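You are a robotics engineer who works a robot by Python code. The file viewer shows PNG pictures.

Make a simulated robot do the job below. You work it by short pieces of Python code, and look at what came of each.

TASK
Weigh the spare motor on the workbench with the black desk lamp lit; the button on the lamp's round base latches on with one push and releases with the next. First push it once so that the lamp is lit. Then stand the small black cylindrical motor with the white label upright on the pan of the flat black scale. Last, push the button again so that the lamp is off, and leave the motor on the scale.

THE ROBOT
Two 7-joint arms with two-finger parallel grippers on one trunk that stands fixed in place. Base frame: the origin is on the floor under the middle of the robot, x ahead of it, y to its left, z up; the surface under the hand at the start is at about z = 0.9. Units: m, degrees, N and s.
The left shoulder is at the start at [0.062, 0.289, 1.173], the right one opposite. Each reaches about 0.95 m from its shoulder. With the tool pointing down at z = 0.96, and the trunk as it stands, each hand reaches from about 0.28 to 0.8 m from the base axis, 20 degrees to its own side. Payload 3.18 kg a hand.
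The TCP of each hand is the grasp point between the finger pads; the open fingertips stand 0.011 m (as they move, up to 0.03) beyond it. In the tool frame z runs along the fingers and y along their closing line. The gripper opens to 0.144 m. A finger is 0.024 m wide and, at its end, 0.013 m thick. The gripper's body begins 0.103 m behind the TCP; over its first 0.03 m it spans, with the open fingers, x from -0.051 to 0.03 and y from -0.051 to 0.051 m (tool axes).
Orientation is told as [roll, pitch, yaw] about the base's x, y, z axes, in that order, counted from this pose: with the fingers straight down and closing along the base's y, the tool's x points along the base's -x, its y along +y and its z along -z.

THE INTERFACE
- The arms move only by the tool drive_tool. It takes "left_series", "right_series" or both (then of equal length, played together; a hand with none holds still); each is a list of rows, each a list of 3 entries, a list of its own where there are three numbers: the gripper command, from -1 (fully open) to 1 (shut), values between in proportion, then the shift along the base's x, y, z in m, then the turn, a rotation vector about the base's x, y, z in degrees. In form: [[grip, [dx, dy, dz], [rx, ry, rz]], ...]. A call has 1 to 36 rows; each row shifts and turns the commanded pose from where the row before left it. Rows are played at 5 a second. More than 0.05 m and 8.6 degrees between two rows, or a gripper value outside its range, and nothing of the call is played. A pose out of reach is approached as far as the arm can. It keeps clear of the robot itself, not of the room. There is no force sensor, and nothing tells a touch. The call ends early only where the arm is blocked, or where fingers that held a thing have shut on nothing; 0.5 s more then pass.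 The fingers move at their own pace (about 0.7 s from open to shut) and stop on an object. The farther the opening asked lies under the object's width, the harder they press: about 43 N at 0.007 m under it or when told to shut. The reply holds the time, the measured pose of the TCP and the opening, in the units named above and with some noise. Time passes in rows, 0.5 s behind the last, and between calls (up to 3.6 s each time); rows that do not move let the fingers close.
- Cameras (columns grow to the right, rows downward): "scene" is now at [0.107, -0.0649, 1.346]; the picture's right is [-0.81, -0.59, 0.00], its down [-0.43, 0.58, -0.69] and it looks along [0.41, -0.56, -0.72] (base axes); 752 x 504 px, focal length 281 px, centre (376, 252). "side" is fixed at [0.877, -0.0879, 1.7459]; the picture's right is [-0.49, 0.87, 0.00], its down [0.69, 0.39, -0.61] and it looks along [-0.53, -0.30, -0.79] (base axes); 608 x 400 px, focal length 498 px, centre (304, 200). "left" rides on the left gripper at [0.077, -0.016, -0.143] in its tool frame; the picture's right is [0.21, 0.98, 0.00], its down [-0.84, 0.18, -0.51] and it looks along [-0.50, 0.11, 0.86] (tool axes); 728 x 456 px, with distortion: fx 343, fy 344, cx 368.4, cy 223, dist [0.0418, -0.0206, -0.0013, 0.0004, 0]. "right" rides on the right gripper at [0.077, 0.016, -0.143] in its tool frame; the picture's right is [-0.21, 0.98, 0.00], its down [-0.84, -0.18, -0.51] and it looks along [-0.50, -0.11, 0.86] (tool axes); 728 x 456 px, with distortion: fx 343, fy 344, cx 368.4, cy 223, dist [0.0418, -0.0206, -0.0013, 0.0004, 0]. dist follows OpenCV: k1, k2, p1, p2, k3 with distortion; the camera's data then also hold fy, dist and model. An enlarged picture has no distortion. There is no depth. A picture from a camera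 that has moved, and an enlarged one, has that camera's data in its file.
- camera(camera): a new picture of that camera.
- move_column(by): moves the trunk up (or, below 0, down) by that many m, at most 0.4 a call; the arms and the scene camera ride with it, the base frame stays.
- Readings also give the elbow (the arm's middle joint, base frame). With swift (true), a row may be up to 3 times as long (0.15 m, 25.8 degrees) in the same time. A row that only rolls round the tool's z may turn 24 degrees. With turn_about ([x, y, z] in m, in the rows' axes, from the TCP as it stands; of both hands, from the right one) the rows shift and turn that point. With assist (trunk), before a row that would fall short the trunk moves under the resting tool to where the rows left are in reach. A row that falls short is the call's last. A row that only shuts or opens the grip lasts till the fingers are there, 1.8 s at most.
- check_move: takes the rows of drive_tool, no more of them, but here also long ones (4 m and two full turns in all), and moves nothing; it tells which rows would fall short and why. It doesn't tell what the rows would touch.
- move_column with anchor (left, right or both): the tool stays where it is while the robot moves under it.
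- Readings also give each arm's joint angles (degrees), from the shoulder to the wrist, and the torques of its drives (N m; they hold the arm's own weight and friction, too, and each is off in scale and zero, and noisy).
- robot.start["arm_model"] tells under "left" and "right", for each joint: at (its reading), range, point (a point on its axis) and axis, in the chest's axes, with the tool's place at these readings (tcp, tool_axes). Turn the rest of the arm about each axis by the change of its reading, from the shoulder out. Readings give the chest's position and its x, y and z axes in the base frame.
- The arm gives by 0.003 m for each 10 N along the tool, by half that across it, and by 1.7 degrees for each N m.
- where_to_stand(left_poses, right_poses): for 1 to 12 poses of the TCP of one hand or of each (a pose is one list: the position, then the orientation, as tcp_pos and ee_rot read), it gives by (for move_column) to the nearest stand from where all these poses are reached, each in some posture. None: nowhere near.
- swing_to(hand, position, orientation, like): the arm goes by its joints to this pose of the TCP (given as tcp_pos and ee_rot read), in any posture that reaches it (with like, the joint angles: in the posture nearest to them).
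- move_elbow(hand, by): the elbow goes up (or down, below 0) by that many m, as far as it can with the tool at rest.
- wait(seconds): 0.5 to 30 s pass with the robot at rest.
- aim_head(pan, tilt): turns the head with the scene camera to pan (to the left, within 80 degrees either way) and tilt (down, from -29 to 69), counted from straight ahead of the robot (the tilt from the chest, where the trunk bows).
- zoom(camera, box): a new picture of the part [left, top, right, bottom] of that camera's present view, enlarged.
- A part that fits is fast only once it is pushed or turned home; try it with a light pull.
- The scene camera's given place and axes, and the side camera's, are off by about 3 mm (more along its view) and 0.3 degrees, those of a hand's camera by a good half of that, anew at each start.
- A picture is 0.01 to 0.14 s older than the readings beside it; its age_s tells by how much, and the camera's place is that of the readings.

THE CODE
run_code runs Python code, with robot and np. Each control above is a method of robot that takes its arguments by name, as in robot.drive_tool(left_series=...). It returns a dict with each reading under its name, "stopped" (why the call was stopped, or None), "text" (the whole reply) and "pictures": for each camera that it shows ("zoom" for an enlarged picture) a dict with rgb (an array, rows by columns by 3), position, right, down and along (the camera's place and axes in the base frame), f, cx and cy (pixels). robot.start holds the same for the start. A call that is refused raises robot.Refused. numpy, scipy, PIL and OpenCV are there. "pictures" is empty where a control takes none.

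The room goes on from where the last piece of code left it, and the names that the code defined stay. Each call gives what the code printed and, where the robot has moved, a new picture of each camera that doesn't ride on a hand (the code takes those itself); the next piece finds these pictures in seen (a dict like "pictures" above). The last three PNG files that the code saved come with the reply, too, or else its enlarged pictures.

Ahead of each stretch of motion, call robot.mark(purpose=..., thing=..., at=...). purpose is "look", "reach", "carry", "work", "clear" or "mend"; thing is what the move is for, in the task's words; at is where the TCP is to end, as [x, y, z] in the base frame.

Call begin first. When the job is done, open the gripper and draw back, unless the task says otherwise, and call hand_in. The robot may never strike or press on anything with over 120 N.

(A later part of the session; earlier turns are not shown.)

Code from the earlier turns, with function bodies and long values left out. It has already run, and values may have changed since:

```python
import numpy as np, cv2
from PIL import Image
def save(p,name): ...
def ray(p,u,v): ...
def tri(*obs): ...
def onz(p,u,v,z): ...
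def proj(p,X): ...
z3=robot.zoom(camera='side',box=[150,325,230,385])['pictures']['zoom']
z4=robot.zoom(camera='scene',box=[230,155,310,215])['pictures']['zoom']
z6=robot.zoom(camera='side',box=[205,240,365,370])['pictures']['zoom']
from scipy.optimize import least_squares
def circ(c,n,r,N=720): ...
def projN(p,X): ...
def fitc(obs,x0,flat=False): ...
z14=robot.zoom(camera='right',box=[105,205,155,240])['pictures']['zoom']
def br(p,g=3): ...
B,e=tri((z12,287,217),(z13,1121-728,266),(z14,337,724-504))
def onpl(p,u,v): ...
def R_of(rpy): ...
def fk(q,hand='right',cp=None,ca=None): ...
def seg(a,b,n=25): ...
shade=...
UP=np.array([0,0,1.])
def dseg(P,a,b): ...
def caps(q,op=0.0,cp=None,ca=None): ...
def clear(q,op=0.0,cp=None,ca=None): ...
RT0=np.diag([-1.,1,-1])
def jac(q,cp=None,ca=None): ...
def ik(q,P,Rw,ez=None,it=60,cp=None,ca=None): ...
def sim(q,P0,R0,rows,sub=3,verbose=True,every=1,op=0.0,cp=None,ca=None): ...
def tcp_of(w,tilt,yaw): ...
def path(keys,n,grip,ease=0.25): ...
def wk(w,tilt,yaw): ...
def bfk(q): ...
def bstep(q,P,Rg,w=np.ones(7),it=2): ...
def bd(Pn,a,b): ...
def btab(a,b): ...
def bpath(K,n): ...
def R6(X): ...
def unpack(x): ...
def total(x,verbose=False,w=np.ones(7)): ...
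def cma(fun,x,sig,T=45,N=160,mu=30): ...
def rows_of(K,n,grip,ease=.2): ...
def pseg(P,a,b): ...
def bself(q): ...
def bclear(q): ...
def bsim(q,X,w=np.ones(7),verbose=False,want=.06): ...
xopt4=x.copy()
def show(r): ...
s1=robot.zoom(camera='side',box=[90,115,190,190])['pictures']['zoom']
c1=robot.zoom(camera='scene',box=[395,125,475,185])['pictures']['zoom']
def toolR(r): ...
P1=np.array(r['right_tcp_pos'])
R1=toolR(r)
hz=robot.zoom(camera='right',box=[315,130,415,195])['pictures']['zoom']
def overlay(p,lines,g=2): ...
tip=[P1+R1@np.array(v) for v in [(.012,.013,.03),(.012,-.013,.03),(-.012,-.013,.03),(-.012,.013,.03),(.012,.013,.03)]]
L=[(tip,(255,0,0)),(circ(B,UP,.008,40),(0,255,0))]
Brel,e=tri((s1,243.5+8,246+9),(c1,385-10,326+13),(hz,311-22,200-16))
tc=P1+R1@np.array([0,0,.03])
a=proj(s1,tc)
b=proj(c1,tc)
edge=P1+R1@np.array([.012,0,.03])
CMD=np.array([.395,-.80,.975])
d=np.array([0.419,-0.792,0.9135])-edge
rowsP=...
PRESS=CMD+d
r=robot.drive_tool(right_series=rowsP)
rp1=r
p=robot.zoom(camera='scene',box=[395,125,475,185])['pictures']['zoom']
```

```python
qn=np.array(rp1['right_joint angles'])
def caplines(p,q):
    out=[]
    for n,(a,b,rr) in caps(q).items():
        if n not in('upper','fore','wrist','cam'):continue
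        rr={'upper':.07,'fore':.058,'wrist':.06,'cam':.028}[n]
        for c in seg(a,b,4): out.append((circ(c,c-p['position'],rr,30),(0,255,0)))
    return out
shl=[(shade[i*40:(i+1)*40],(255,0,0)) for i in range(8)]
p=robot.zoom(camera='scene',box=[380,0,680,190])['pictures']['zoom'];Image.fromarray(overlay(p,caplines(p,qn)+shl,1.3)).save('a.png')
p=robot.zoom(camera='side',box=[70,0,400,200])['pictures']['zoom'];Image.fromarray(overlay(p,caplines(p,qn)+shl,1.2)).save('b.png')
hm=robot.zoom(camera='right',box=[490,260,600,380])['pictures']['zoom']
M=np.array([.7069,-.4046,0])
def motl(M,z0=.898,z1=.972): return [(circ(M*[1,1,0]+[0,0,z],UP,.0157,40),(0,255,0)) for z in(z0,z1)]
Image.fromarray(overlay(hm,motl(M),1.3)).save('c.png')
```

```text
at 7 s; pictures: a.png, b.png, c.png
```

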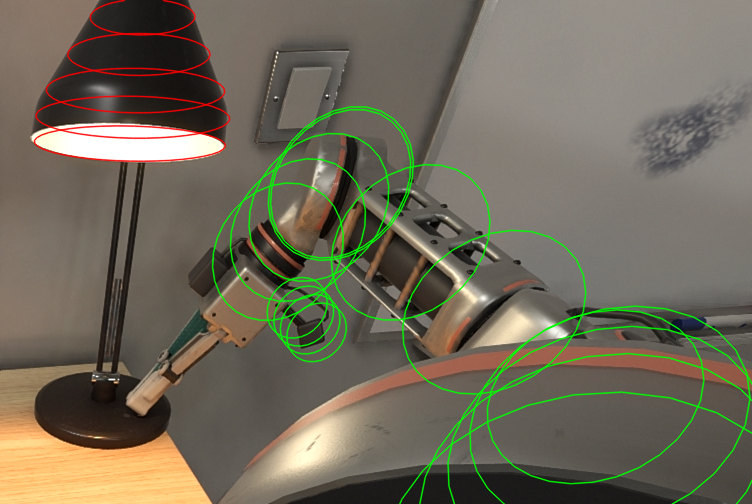

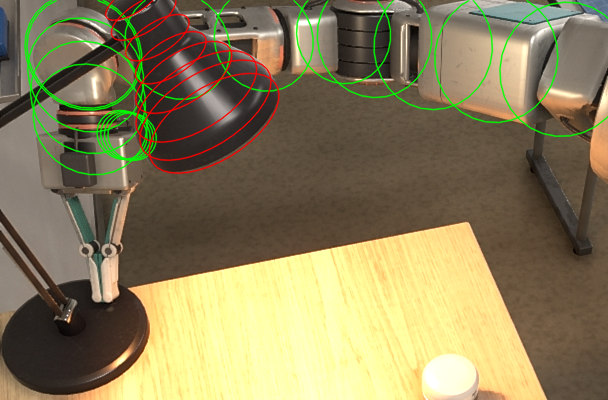

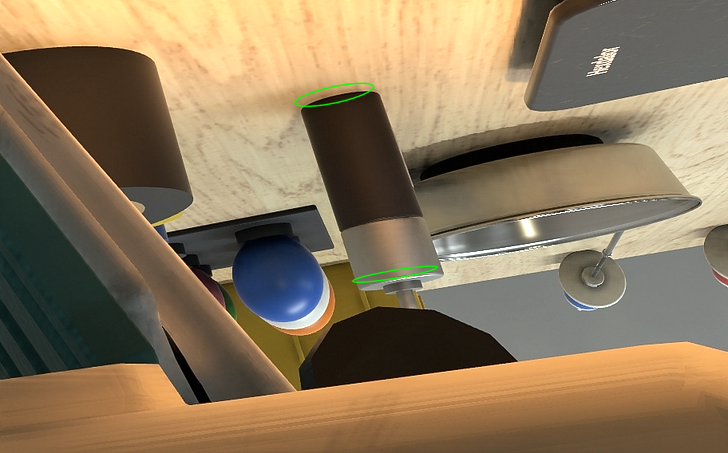

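```python
MG=np.array([.7065,-.402,.949]);PAN=np.array([.556,-.343,.969])
def unp2(x):
    N=len(x);om=np.c_[x[:,18:20],np.zeros(N)]
    hb=np.tile(np.r_[PRESS+[0,0.004,.024],33,28,0],(N,1))
    pg=np.c_[np.tile(MG+[-.055,-.008,.036],(N,1)),om];hm=np.c_[np.tile(MG,(N,1)),om];hs=np.c_[np.tile(PAN,(N,1)),om];mid=(hm+hs)/2+[0,0,.04,0,0,0]
    return np.concatenate([hb[:,None],x[:,:18].reshape(N,3,6),pg[:,None]],1),np.stack([pg,hm],1),np.stack([hm,mid,hs],1)
qlift=ik(qn,PRESS+[0,0.004,.024],R_of([0,-33,28]))[0]
def tot2(x,v=False):
    a,b,c=unp2(x);q=np.tile(qlift,(len(x),1))
    q,c1=bsim(q,bpath(a,28),verbose=v);q,c2=bsim(q,bpath(b,2),verbose=v);q,c3=bsim(q,bpath(c,6),verbose=v)
    return c1+c2+c3
x2=cma(tot2,np.r_[xopt4[18:36],33,25],np.r_[np.tile([.01,.01,.008,3,4,4],3),3,4],T=25)
print(x2[18:]);x2[18:]=np.round(x2[18:])
K2=unp2(x2[None])[0][0]
g=np.ones(22);g[15:]=-0.05
rows2=[[1,[0,0,.008],[0,0,0]],[1,[0,.004,.016],[0,0,0]]]+rows_of(K2,22,g,ease=.12)
print(robot.check_move(right_series=rows2)['text'])
Q2=sim(qn,PRESS,R_of([0,-33,28]),rows2)
tot2(x2[None],True)
```

```text
[32.0188 21.2827]
every row is in reach
0 [ 0.413 -0.795  0.954] [ -33.   75.   54.   68. -111.  103.   87.] el [ 0.04 -0.65  1.11] {'larm': (0.024, 'f-1')}
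1 [ 0.413 -0.791  0.97 ] [ -33.   76.   57.   69. -113.  105.   88.] el [ 0.04 -0.65  1.11] {'larm': (0.026, 'f-1')}
2 [ 0.412 -0.786  0.97 ] [ -33.   74.   58.   71. -113.  105.   89.] el [ 0.03 -0.65  1.11] {'larm': (0.029, 'f-1')}
3 [ 0.41  -0.772  0.971] [ -33.   71.   60.   77. -115.  104.   92.] el [ 0.02 -0.64  1.09] {'larm': (0.038, 'f-1')}
4 [ 0.407 -0.749  0.972] [ -33.   65.   63.   86. -118.  102.   98.] el [-0.   -0.63  1.06] {'larm': (0.057, 'f-1')}
5 [ 0.405 -0.724  0.973] [ -32.   60.   64.   95. -120.  100.  103.] el [-0.02 -0.62  1.04] {}
6 [ 0.405 -0.698  0.974] [ -31.   55.   65.  103. -122.   98.  108.] el [-0.03 -0.6   1.02] {}
7 [ 0.406 -0.673  0.975] [ -30.   51.   64.  110. -124.   96.  113.] el [-0.04 -0.59  1.  ] {'shade': (0.068, 'fore')}
8 [ 0.41  -0.646  0.975] [ -29.   48.   63.  117. -127.   94.  118.] el [-0.05 -0.58  0.98] {'shade': (0.061, 'fore'), 'table': (0.069, 'elbow')}
9 [ 0.418 -0.62   0.975] [ -28.   46.   61.  122. -131.   92.  124.] el [-0.05 -0.57  0.97] {'shade': (0.056, 'fore'), 'table': (0.06, 'elbow')}
10 [ 0.43  -0.595  0.974] [ -27.   46.   57.  127. -135.   90.  129.] el [-0.04 -0.57  0.96] {'shade': (0.053, 'fore'), 'table': (0.052, 'elbow')}
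11 [ 0.444 -0.571  0.973] [ -25.   46.   53.  130. -139.   89.  135.] el [-0.03 -0.57  0.96] {'shade': (0.052, 'fore'), 'table': (0.045, 'elbow')}
12 [ 0.461 -0.548  0.972] [ -22.   48.   47.  132. -143.   88.  141.] el [-0.02 -0.57  0.96] {'shade': (0.053, 'fore'), 'table': (0.04, 'elbow')}
13 [ 0.48  -0.526  0.972] [ -19.   51.   41.  133. -147.   88.  147.] el [ 0.   -0.58  0.97] {'shade': (0.055, 'fore'), 'table': (0.037, 'elbow')}
14 [ 0.5   -0.506  0.971] [ -14.   55.   33.  133. -151.   88.  152.] el [ 0.03 -0.59  0.98] {'shade': (0.056, 'fore'), 'table': (0.034, 'elbow')}
15 [ 0.521 -0.486  0.971] [  -8.   59.   24.  132. -153.   88.  158.] el [ 0.05 -0.61  0.99] {'shade': (0.055, 'fore'), 'table': (0.033, 'elbow')}
16 [ 0.542 -0.468  0.971] [   1.   62.   14.  130. -154.   88.  162.] el [ 0.08 -0.61  1.01] {'shade': (0.055, 'fore'), 'table': (0.034, 'elbow')}
17 [ 0.564 -0.451  0.971] [  12.   63.    2.  127. -155.   90.  164.] el [ 0.12 -0.61  1.02] {'shade': (0.055, 'fore'), 'table': (0.031, 'elbow')}
18 [ 0.586 -0.437  0.973] [  24.   62.   -8.  123. -155.   94.  163.] el [ 0.15 -0.61  1.02] {'shade': (0.055, 'fore'), 'tape': (0.068, 'f-1'), 'table': (0.026, 'elbow')}
19 [ 0.606 -0.425  0.975] [  33.   59.  -15.  118. -155.   98.  160.] el [ 0.18 -0.6   1.02] {'shade': (0.052, 'fore'), 'tape': (0.066, 'f-1'), 'table': (0.028, 'elbow')}
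20 [ 0.624 -0.418  0.978] [  41.   57.  -20.  112. -153.  102.  157.] el [ 0.21 -0.59  1.03] {'shade': (0.047, 'fore'), 'tape': (0.065, 'f-1'), 'table': (0.032, 'elbow')}
21 [ 0.64  -0.413  0.982] [  47.   54.  -23.  106. -152.  105.  154.] el [ 0.23 -0.58  1.03] {'shade': (0.042, 'fore'), 'tape': (0.065, 'f-1'), 'table': (0.039, 'elbow')}
22 [ 0.649 -0.411  0.984] [  50.   53.  -24.  102. -150.  107.  152.] el [ 0.25 -0.57  1.04] {'shade': (0.041, 'fore'), 'tape': (0.066, 'f-1'), 'table': (0.044, 'elbow')}
23 [ 0.651 -0.41   0.985] [  51.   52.  -25.  100. -150.  108.  151.] el [ 0.25 -0.57  1.04] {'shade': (0.04, 'fore'), 'tape': (0.067, 'f-1'), 'table': (0.045, 'elbow')}
[ 0.408 -0.754  0.972 36.402 28.389 -4.106] [ -33.   66.   63.   84. -117.  103.   96.] [ 0.   -0.63  1.07] [0.138 0.12  0.087 0.144 0.042 0.042 0.22 ]
[ 0.405 -0.718  0.973 39.572 28.781 -8.073] [ -32.   59.   65.   97. -120.  100.  104.] [-0.02 -0.61  1.03] [0.116 0.095 0.084 0.124 0.044 0.041 0.218]
[  0.405  -0.682   0.975  42.278  29.179 -11.762] [ -31.   53.   65.  108. -123.   97.  111.] [-0.04 -0.6   1.  ] [0.099 0.079 0.069 0.106 0.046 0.041 0.218]
[  0.41   -0.648   0.975  44.295  29.587 -15.032] [ -29.   48.   63.  116. -127.   94.  118.] [-0.05 -0.58  0.98] [0.083 0.068 0.062 0.092 0.047 0.041 0.219]
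[  0.421  -0.614   0.974  45.53   29.984 -17.751] [ -28.   46.   60.  123. -132.   91.  125.] [-0.05 -0.57  0.97] [0.072 0.062 0.059 0.086 0.046 0.042 0.217]
[  0.438  -0.58    0.974  46.021  30.328 -19.788] [ -26.   46.   55.  129. -137.   89.  133.] [-0.04 -0.57  0.96] [0.062 0.06  0.058 0.082 0.046 0.042 0.213]
[  0.462  -0.547   0.972  45.816  30.578 -21.015] [ -22.   48.   47.  132. -144.   88.  141.] [-0.02 -0.58  0.96] [0.056 0.06  0.058 0.08  0.045 0.043 0.21 ]
[  0.493  -0.513   0.971  44.969  30.667 -21.302] [ -16.   54.   36.  133. -150.   88.  151.] [ 0.02 -0.59  0.98] [0.058 0.063 0.061 0.081 0.043 0.043 0.209]
[  0.527  -0.481   0.971  43.578  30.437 -20.525] [  -6.   60.   22.  131. -153.   87.  159.] [ 0.06 -0.61  1.  ] [0.064 0.063 0.061 0.085 0.043 0.044 0.213]
[  0.56   -0.454   0.971  41.749  29.705 -18.559] [  10.   64.    3.  127. -154.   88.  165.] [ 0.11 -0.62  1.02] [0.068 0.062 0.06  0.082 0.043 0.045 0.217]
[  0.59   -0.434   0.973  39.589  28.297 -15.288] [  26.   63.  -11.  122. -154.   93.  164.] [ 0.16 -0.61  1.03] [0.06  0.062 0.063 0.09  0.044 0.042 0.215]
[  0.613  -0.422   0.976  37.191  26.234 -10.848] [  37.   59.  -18.  115. -153.   98.  160.] [ 0.19 -0.6   1.03] [0.058 0.056 0.067 0.109 0.047 0.037 0.208]
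[ 0.633 -0.415  0.98  34.635 23.728 -5.621] [  45.   56.  -23.  108. -151.  103.  156.] [ 0.22 -0.58  1.03] [0.063 0.05  0.072 0.13  0.05  0.033 0.2  ]
[ 0.652 -0.41   0.985 32.    21.     0.   ] [  51.   53.  -26.  100. -149.  107.  152.] [ 0.25 -0.57  1.04] [0.071 0.046 0.084 0.143 0.055 0.029 0.193]
[ 0.706 -0.402  0.949 32.    21.     0.   ] [  54.   46.  -30.   88. -152.  101.  149.] [ 0.29 -0.54  1.03] [0.058 0.068 0.107 0.107 0.019 0.032 0.2  ]
[ 0.656 -0.382  0.99  32.    21.     0.   ] [  54.   51.  -29.  101. -152.  108.  154.] [ 0.27 -0.56  1.04] [0.07  0.058 0.106 0.148 0.06  0.028 0.192]
[ 0.606 -0.363  0.996 32.    21.     0.   ] [  49.   54.  -26.  113. -151.  111.  160.] [ 0.24 -0.58  1.04] [0.069 0.054 0.093 0.126 0.066 0.029 0.189]
[ 0.556 -0.343  0.969 32.    21.     0.   ] [  40.   57.  -22.  124. -152.  109.  167.] [ 0.21 -0.59  1.02] [0.054 0.073 0.103 0.076 0.039 0.034 0.184]
at 7 s; pictures: scene, side
```

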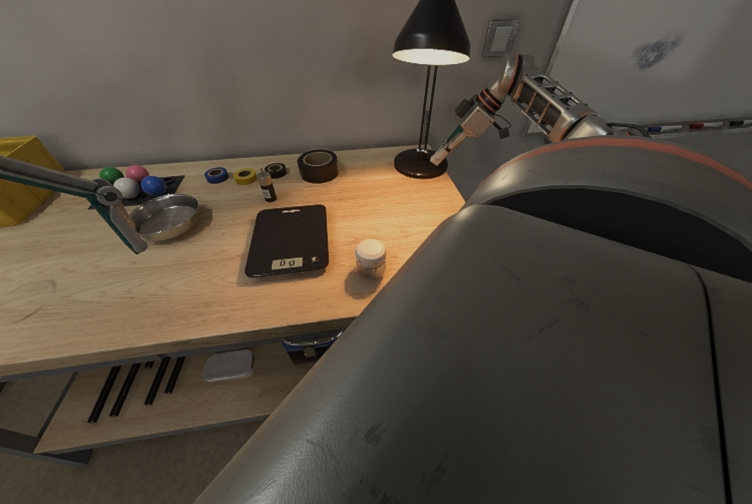

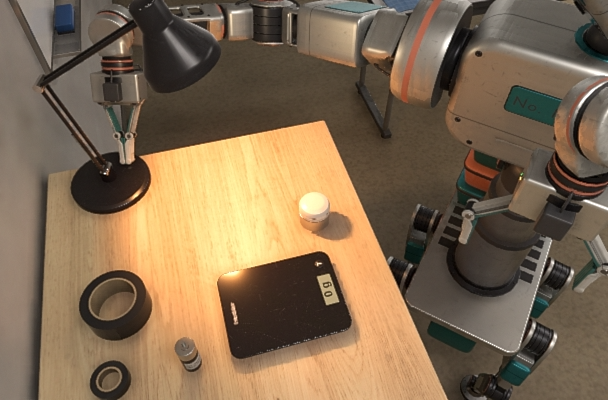

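```python
body=rows_of(K2,22,g,ease=.12)
body[0][1]=list(np.array(body[0][1])+[0,0,.011]);body[1][1]=list(np.array(body[1][1])+[0,.004,.005])
rows2=[[1,[0,0,.008],[0,0,0]]]+body
robot.mark(purpose='reach',thing='small black cylindrical motor with the white label',at=[float(a) for a in K2[-1][:3]])
r=robot.drive_tool(right_series=rows2);show(r);r2=r
h2=robot.camera(camera='right')['pictures']['right'];save(h2,'h2.png')
uv=proj(h2,[.7065,-.402,.94]);hz2=robot.zoom(camera='right',box=[int(uv[0]-130),int(uv[1]-85),int(uv[0]+130),int(uv[1]+85)])['pictures']['zoom']
Image.fromarray(overlay(hz2,motl(MG,.9,.974),1.3)).save('a.png')
s2=robot.zoom(camera='side',box=[130,280,280,385])['pictures']['zoom'];save(s2,'s2.png')
```

```text
stopped None
t 11.7
right_tcp_pos [0.65, -0.4091, 0.9868]
right_ee_rot [0.0, -31.8, 20.9]
right_opening 0.0756
right_joint angles [51.4, 53.1, -26.0, 101.0, -149.3, 107.4, 152.1]
right_joint torques [18.26, 9.22, 8.36, 3.81, -0.07, -0.53, -0.19]
right_elbow [0.2511, -0.5703, 1.0409]
chest position [0.0426, -0.0001, 1.1738]
chest axes [[0.9982, 0.0, -0.0604], [0.0, 1.0, -0.0001], [0.0604, 0.0001, 0.9982]]
at 12 s; pictures: scene, side, h2.png, a.png, s2.png
```

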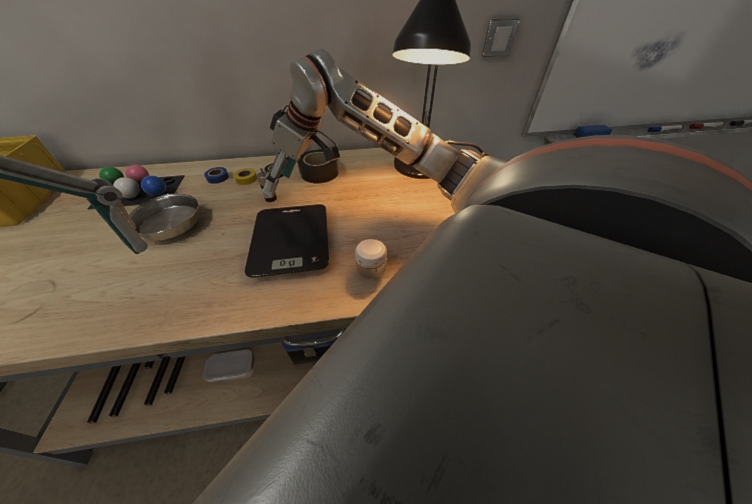

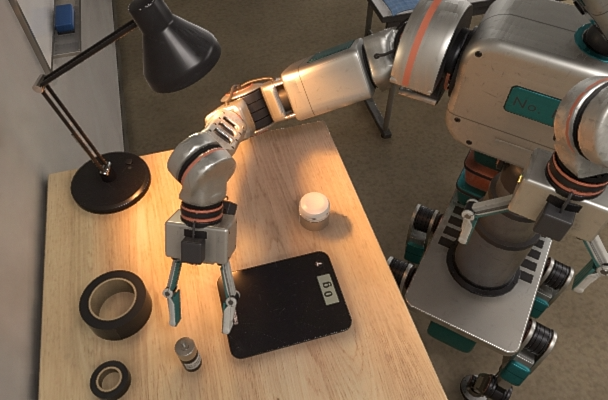

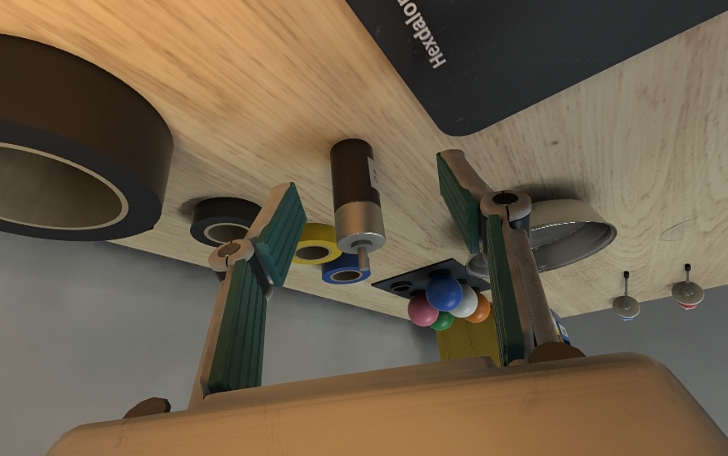

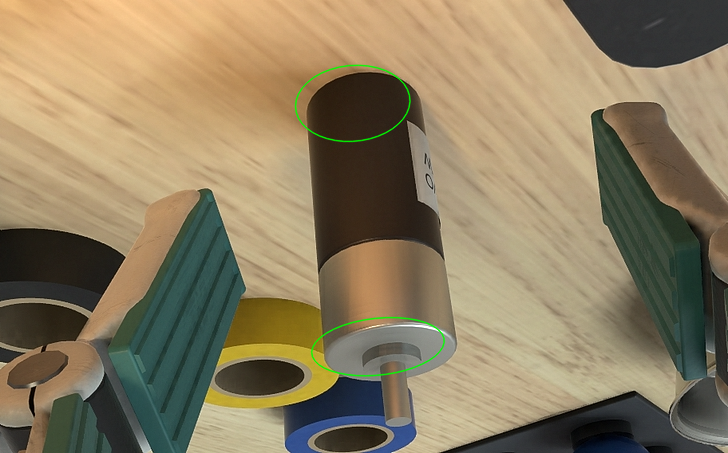

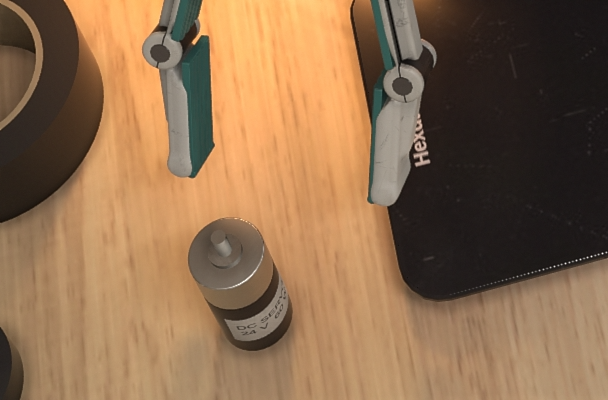

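```python
P2=np.array(r2['right_tcp_pos']);R2=toolR(r2)
top,e=tri((hz2,390,351),(s2,227,254));print(top,e)
fa,e1=tri((hz2,209,189),(s2,214,146));fb,e2=tri((hz2,245,289),(s2,194,177));fc,e3=tri((hz2,603,220),(s2,368,202))
print(e1,e2,e3)
for X in (fa,fb,fc,top): print((X-P2)@R2)
print('lateral of motor from finger middle',(top-(fb+fc)/2)@R2[:,1],' planned',(MG-P2)@R2[:,1])
print('hand only',tri((hz2,390,351),(hm,402,280)))
# scale: corners of the top plate
cs=[onz(z6,u,v,.917) for u,v in[(90,108),(430,27),(519,273),(146,370)]];print(cs,np.mean(cs,0))
print('H by hand+side',tri((h2,438,62),(z6,155,256)))
```

```text
[ 0.7077 -0.4004  0.975 ] [0.0015, 0.0015]
[0.0019, 0.0019] [0.0021, 0.0021] [0.0015, 0.0015]
[ 0.0115 -0.0375  0.027 ]
[-0.0122 -0.0375  0.0272]
[-0.0114  0.0389  0.0267]
[-0.0423 -0.0124  0.0401]
lateral of motor from finger middle -0.013136217768272257  planned -0.013522845193879515
hand only (array([ 0.7095, -0.3987,  0.9738]), [0.0004, 0.0004])
[array([ 0.5561, -0.4615,  0.917 ]), array([ 0.4019, -0.3077,  0.917 ]), array([ 0.5226, -0.1862,  0.917 ]), array([ 0.6737, -0.3394,  0.917 ])] [ 0.5386 -0.3237  0.917 ]
H by hand+side (array([ 0.6165, -0.3706,  0.9197]), [0.0012, 0.0012])
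at 12 s; pictures: none, as the robot has not moved
```

```python
MG=np.array([.708,-.400,.949])
rows3=rows_of([np.r_[P2,32,21,0],np.r_[MG,32,21,0]],6,-0.05,ease=.35)+[[1,[0,0,0],[0,0,0]]]
robot.mark(purpose='reach',thing='small black cylindrical motor with the white label',at=[float(a) for a in MG])
r=robot.drive_tool(right_series=rows3);show(r);r3=r
h3=robot.camera(camera='right')['pictures']['right'];save(h3,'h3.png')
s3=robot.zoom(camera='side',box=[130,290,280,395])['pictures']['zoom'];save(s3,'s3.png')
c3=robot.zoom(camera='scene',box=[230,155,310,215])['pictures']['zoom'];save(c3,'c3.png')
```

```text
stopped None
t 14.2
right_tcp_pos [0.707, -0.3994, 0.9475]
right_ee_rot [0.0, -31.8, 20.9]
right_opening 0.0314
right_joint angles [54.6, 45.2, -29.9, 88.4, -152.4, 101.7, 149.0]
right_joint torques [19.65, 7.54, 8.24, 4.87, 0.1, -0.4, -0.18]
right_elbow [0.2915, -0.5347, 1.0272]
chest position [0.0425, -0.0002, 1.1738]
chest axes [[0.9982, 0.0, -0.0603], [0.0, 1.0, 0.0], [0.0603, 0.0, 0.9982]]
at 14 s; pictures: scene, side, h3.png, s3.png, c3.png
```

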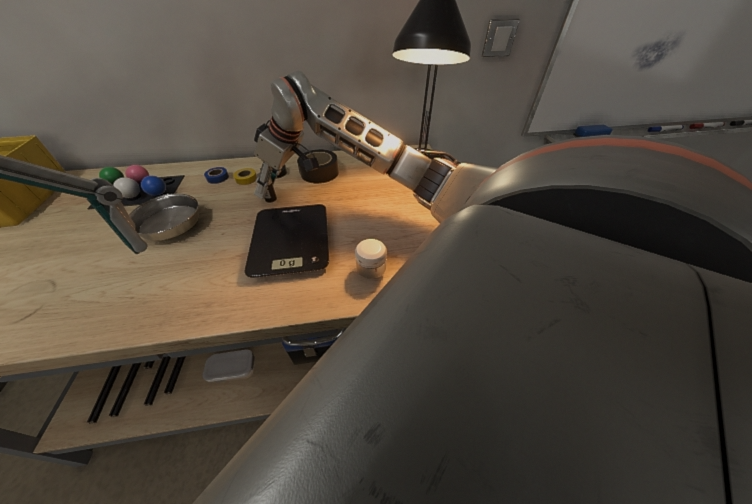

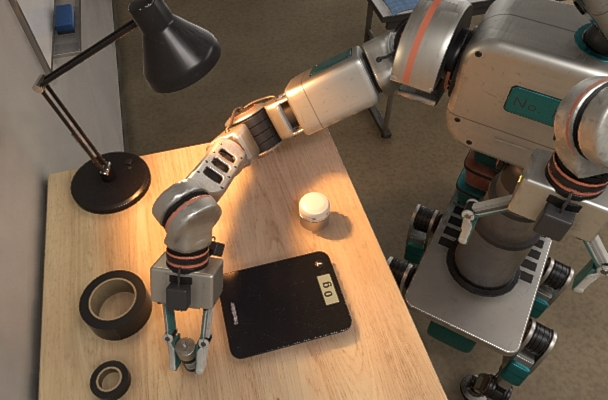

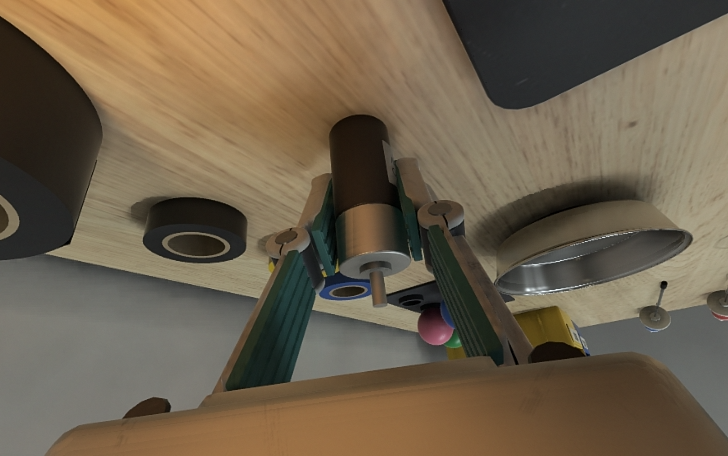

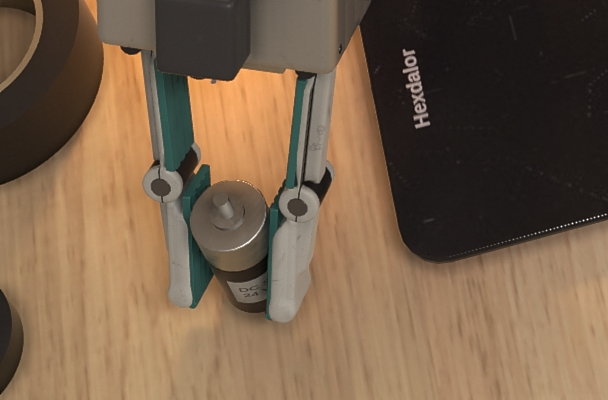

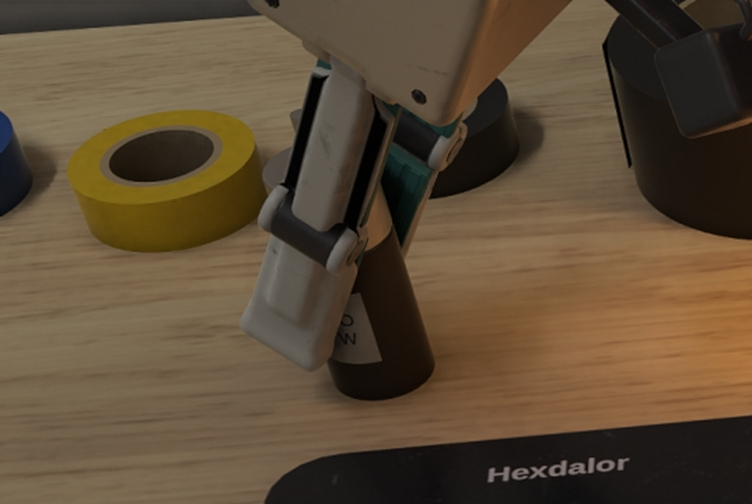

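```python
P3=np.array(r3['right_tcp_pos']);PAN=np.array([.553,-.337,.9665])
o=[32,21,0];dxy=(PAN-P3)*[1,1,0]
def k(f,z): return np.r_[P3[:2]+f*dxy[:2],z,o]
K4=[k(0,P3[2]),k(.03,.972),k(.2,.988),k(.5,.991),k(.82,.990),k(.98,.981),k(1,.9705)]
rows4=rows_of(K4,13,1,ease=.35)+[[1,[0,0,-.002],[0,0,0]]]*2
t=robot.check_move(right_series=rows4)['text'];print(t)
Q4=sim(np.array(r3['right_joint angles']),P3,R_of([0,-32,21]),rows4)
ok=min(min(v[0] for v in clear(q,.03).values()) for q in Q4);print(ok)
if t.startswith('every') and ok>.02:
    robot.mark(purpose='carry',thing='small black cylindrical motor with the white label',at=[float(a) for a in PAN])
    r=robot.drive_tool(right_series=rows4);show(r);r4=r
    h4=robot.camera(camera='right')['pictures']['right'];save(h4,'h4.png')
    s4=robot.zoom(camera='side',box=[205,240,365,370])['pictures']['zoom'];save(s4,'s4.png')
    c4=robot.zoom(camera='scene',box=[230,190,350,280])['pictures']['zoom'];save(c4,'c4.png')
```

```text
every row is in reach
0 [ 0.707 -0.399  0.95 ] [  55.   45.  -30.   89. -152.  102.  149.] el [ 0.29 -0.54  1.03] {'jar': (0.067, 'elbow'), 'table': (0.037, 'elbow')}
1 [ 0.707 -0.399  0.958] [  56.   45.  -30.   89. -152.  103.  149.] el [ 0.29 -0.54  1.03] {'jar': (0.069, 'elbow'), 'table': (0.041, 'elbow')}
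2 [ 0.703 -0.398  0.97 ] [  57.   46.  -30.   90. -152.  104.  149.] el [ 0.29 -0.54  1.04] {'table': (0.047, 'elbow')}
3 [ 0.691 -0.393  0.982] [  57.   47.  -30.   93. -152.  106.  150.] el [ 0.28 -0.54  1.04] {'shade': (0.06, 'fore'), 'table': (0.05, 'elbow')}
4 [ 0.67  -0.384  0.989] [  55.   49.  -29.   98. -152.  108.  153.] el [ 0.27 -0.55  1.04] {'shade': (0.054, 'fore'), 'table': (0.05, 'elbow')}
5 [ 0.648 -0.376  0.991] [  53.   51.  -28.  104. -152.  109.  156.] el [ 0.26 -0.56  1.04] {'shade': (0.052, 'fore'), 'table': (0.047, 'elbow')}
6 [ 0.626 -0.367  0.991] [  51.   52.  -27.  109. -152.  110.  158.] el [ 0.25 -0.57  1.04] {'shade': (0.052, 'fore'), 'table': (0.044, 'elbow')}
7 [ 0.604 -0.358  0.991] [  49.   54.  -26.  114. -152.  111.  161.] el [ 0.24 -0.57  1.04] {'shade': (0.053, 'fore'), 'table': (0.042, 'elbow')}
8 [ 0.582 -0.349  0.99 ] [  46.   55.  -25.  118. -152.  112.  164.] el [ 0.23 -0.58  1.03] {'shade': (0.057, 'fore'), 'table': (0.041, 'elbow')}
9 [ 0.566 -0.342  0.987] [  44.   56.  -24.  122. -152.  112.  166.] el [ 0.22 -0.58  1.03] {'shade': (0.062, 'fore'), 'table': (0.038, 'elbow')}
10 [ 0.555 -0.338  0.98 ] [  42.   57.  -23.  124. -152.  112.  167.] el [ 0.22 -0.59  1.03] {'shade': (0.069, 'fore'), 'table': (0.034, 'elbow')}
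11 [ 0.553 -0.337  0.973] [  41.   57.  -23.  125. -153.  111.  168.] el [ 0.21 -0.59  1.02] {'table': (0.031, 'elbow')}
12 [ 0.553 -0.337  0.971] [  40.   57.  -23.  125. -153.  110.  168.] el [ 0.21 -0.59  1.02] {'table': (0.029, 'elbow')}
13 [ 0.553 -0.337  0.968] [  40.   57.  -22.  125. -153.  110.  168.] el [ 0.21 -0.59  1.02] {'table': (0.028, 'elbow')}
14 [ 0.553 -0.337  0.966] [  39.   57.  -22.  125. -153.  110.  168.] el [ 0.21 -0.59  1.02] {'table': (0.027, 'elbow')}
0.027
stopped None
t 17.6
right_tcp_pos [0.5546, -0.3383, 0.9651]
right_ee_rot [-0.1, -31.8, 20.9]
right_opening 0.0314
right_joint angles [40.2, 56.8, -23.0, 124.7, -152.5, 109.9, 168.1]
right_joint torques [14.55, 10.09, 9.27, 2.98, -0.35, -0.88, -0.07]
right_elbow [0.2098, -0.589, 1.0244]
chest position [0.0426, -0.0003, 1.1738]
chest axes [[0.9982, 0.0, -0.0605], [0.0, 1.0, 0.0001], [0.0605, -0.0001, 0.9982]]
at 18 s; pictures: scene, side, h4.png, s4.png, c4.png
```

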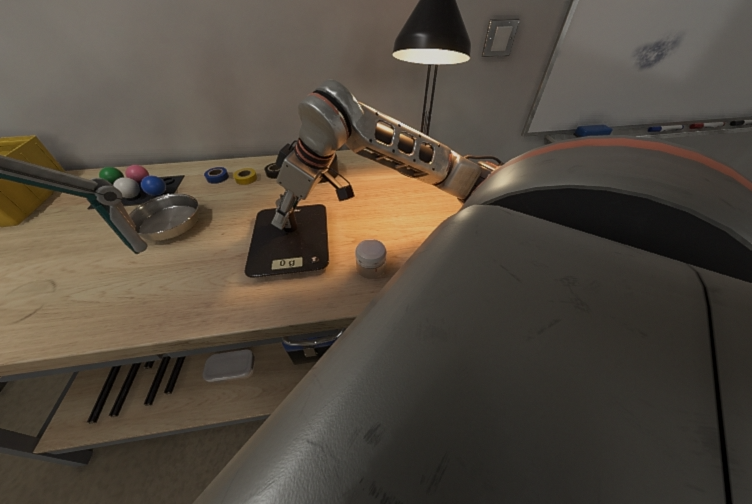

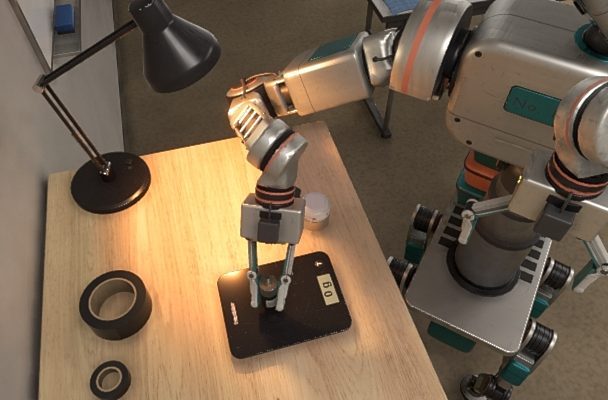

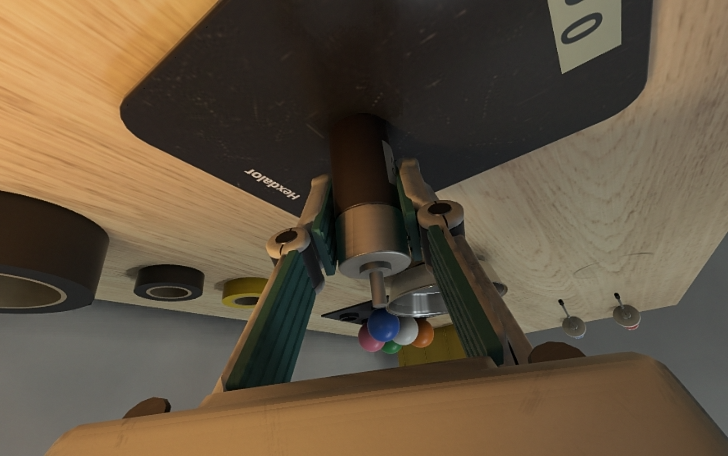

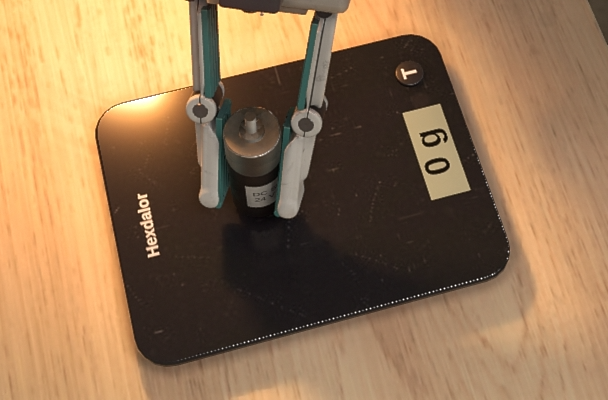

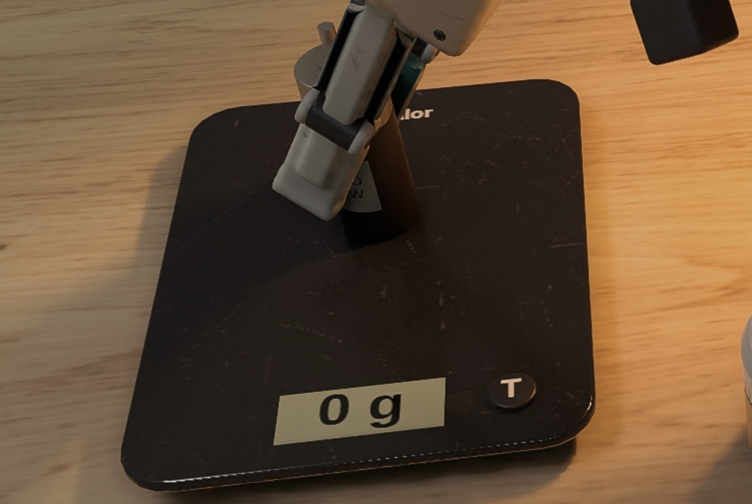

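```python
print('shaft',tri((s4,249,119),(c4,326,24)))
# base height of the motor when it stood on the bench
for p,uv in((z3,(318,314)),(z4,(381,400))):
    for z in(.894,.896,.898,.9):
        C=projN(p,circ(np.array([.7069,-.4046,z]),UP,.0157));print(z,round(C[:,1].max(),1),uv[1])
c5=robot.zoom(camera='scene',box=[255,195,325,275])['pictures']['zoom'];Image.fromarray(br(c5,2.5)).save('c5.png')
h5=robot.zoom(camera='right',box=[300,80,420,160])['pictures']['zoom'];Image.fromarray(br(h5,3)).save('h5.png')
```

```text
shaft (array([ 0.5544, -0.3423,  1.0093]), [0.0013, 0.0013])
0.894 315.2 314
0.896 312.6 314
0.898 309.9 314
0.9 307.2 314
0.894 413.0 400
0.896 407.9 400
0.898 402.7 400
0.9 397.5 400
at 18 s; pictures: c5.png, h5.png
```

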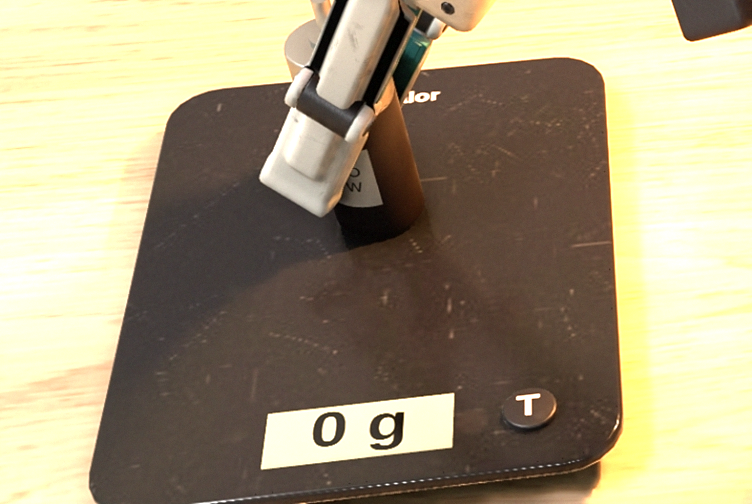

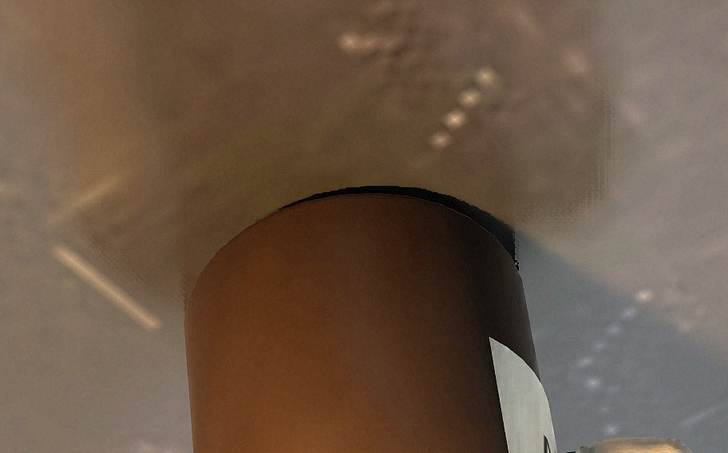

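```python
robot.mark(purpose='carry',thing='small black cylindrical motor with the white label',at=[.5546,-.3383,.9636])
r=robot.drive_tool(right_series=[[1,[0,0,-.0015],[0,0,0]]]);show(r);r5=r
c5=robot.zoom(camera='scene',box=[230,190,350,280])['pictures']['zoom'];Image.fromarray(br(c5,1.5)).save('c5.png')
h5=robot.zoom(camera='right',box=[300,80,420,160])['pictures']['zoom'];Image.fromarray(br(h5,3)).save('h5.png')
```

```text
stopped None
t 18.2
right_tcp_pos [0.5537, -0.3386, 0.9648]
right_ee_rot [-0.1, -31.8, 20.9]
right_opening 0.0314
right_joint angles [39.9, 56.9, -22.9, 124.9, -152.6, 109.8, 168.3]
right_joint torques [14.73, 9.51, 8.74, 3.08, -0.4, -0.83, -0.1]
right_elbow [0.2096, -0.5883, 1.0217]
chest position [0.0426, -0.0003, 1.1738]
chest axes [[0.9982, 0.0, -0.0604], [0.0, 1.0, 0.0001], [0.0604, -0.0001, 0.9982]]
at 18 s; pictures: scene, side, c5.png, h5.png
```

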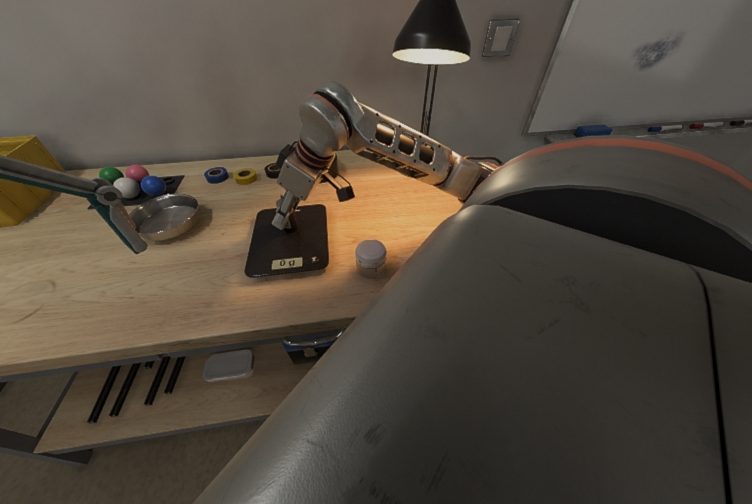

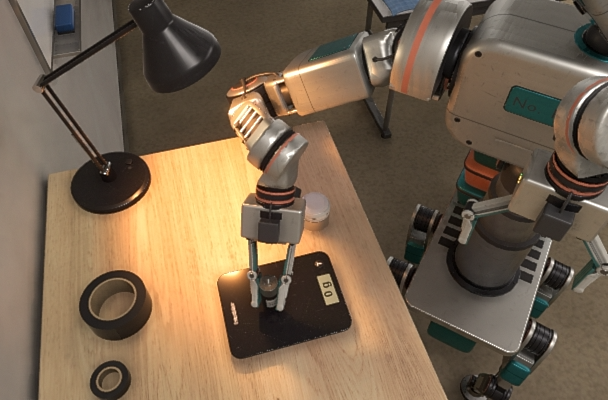

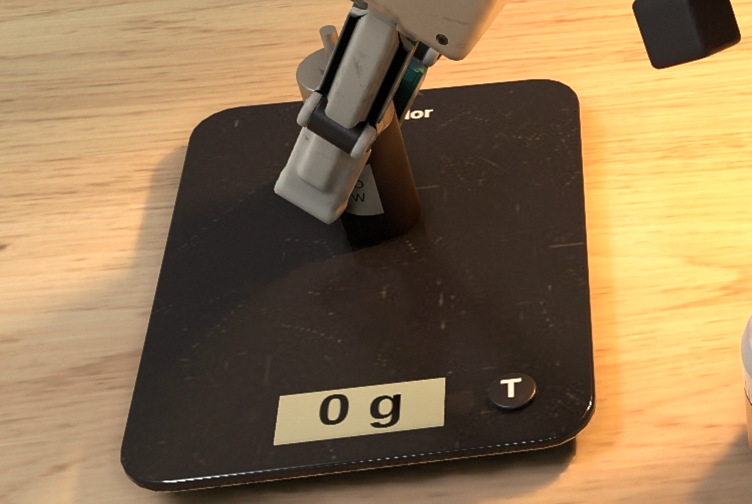

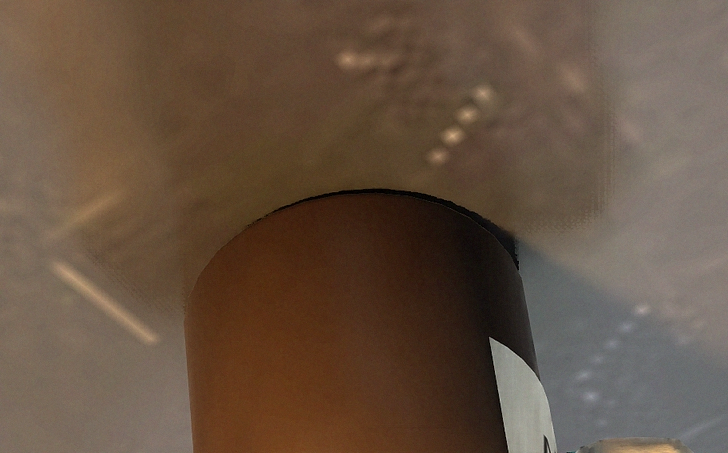

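```python
h6=robot.camera(camera='right')['pictures']['right']
# pan height in the hand camera's own frame, from the known distance of two marks on it
Hh=np.array([0.6158,-0.3737]);Dd=np.array([0.5069,-0.2516]);Rr=np.array([0.5875,-0.4022])
ha=robot.zoom(camera='right',box=[235,160,315,210])['pictures']['zoom'];save(ha,'a.png')
hb=robot.zoom(camera='right',box=[545,30,625,80])['pictures']['zoom'];save(hb,'b.png')
def f(x):
    return [np.linalg.norm(onz(h5,u,v,x[2])[:2]-x[:2])-.0160 for u,v in[(187,305),(200,270),(250,226),(300,203),(370,193),(440,203),(490,232),(518,270)]]
s=least_squares(f,[.555,-.338,.918],x_scale=.01);print(s.x,s.fun)
for z in(.912,.915,.918,.921): print(z,np.linalg.norm(onz(h4,298,196,z)-onz(h4,561,74,z)),np.linalg.norm(Hh-Dd))
```

```text
[ 0.5539 -0.3375  0.9185] [-0.0001  0.0001 -0.0001  0.     -0.      0.0001 -0.     -0.    ]
0.912 0.16780028746791728 0.16360812938237512
0.915 0.16404356461415795 0.16360812938237512
0.918 0.16028684176039856 0.16360812938237512
0.921 0.15653011890663918 0.16360812938237512
at 18 s; pictures: a.png, b.png
```

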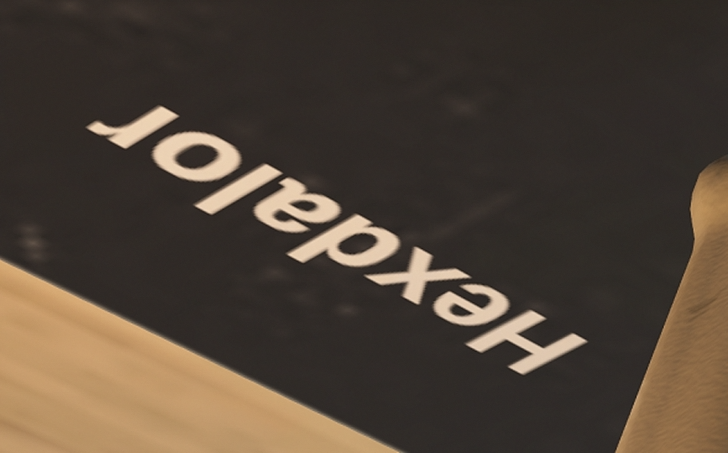

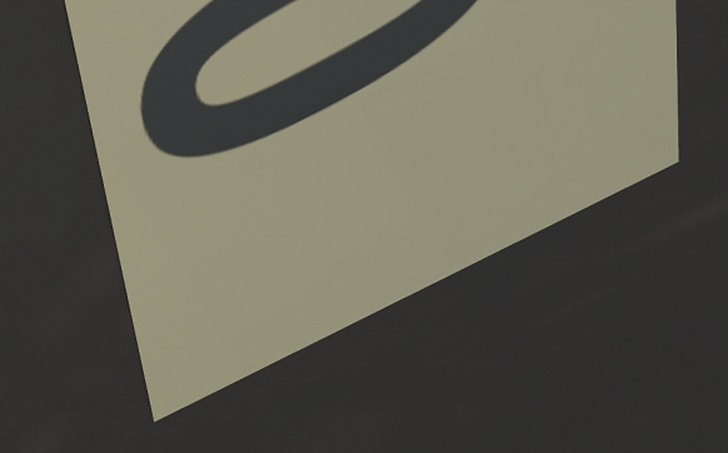

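```python
robot.mark(purpose='carry',thing='small black cylindrical motor with the white label',at=[.554,-.3385,.962])
r=robot.drive_tool(right_series=[[1,[0,0,-.0025],[0,0,0]]]);show(r);r5=r
c5=robot.zoom(camera='scene',box=[230,190,350,280])['pictures']['zoom'];Image.fromarray(br(c5,1.5)).save('c5.png')
h5=robot.zoom(camera='right',box=[300,80,420,160])['pictures']['zoom'];Image.fromarray(br(h5,3)).save('h5.png')
```

```text
stopped None
t 18.7
right_tcp_pos [0.554, -0.3386, 0.9643]
right_ee_rot [-0.1, -31.9, 20.9]
right_opening 0.0314
right_joint angles [39.8, 56.8, -22.8, 124.8, -152.5, 109.6, 168.2]
right_joint torques [11.96, 9.42, 7.19, 2.46, -0.14, -0.35, -0.18]
right_elbow [0.2082, -0.5854, 1.0204]
chest position [0.0421, -0.0001, 1.174]
chest axes [[0.9982, 0.0, -0.0599], [0.0, 1.0, -0.0001], [0.0599, 0.0001, 0.9982]]
at 19 s; pictures: scene, side, c5.png, h5.png
```

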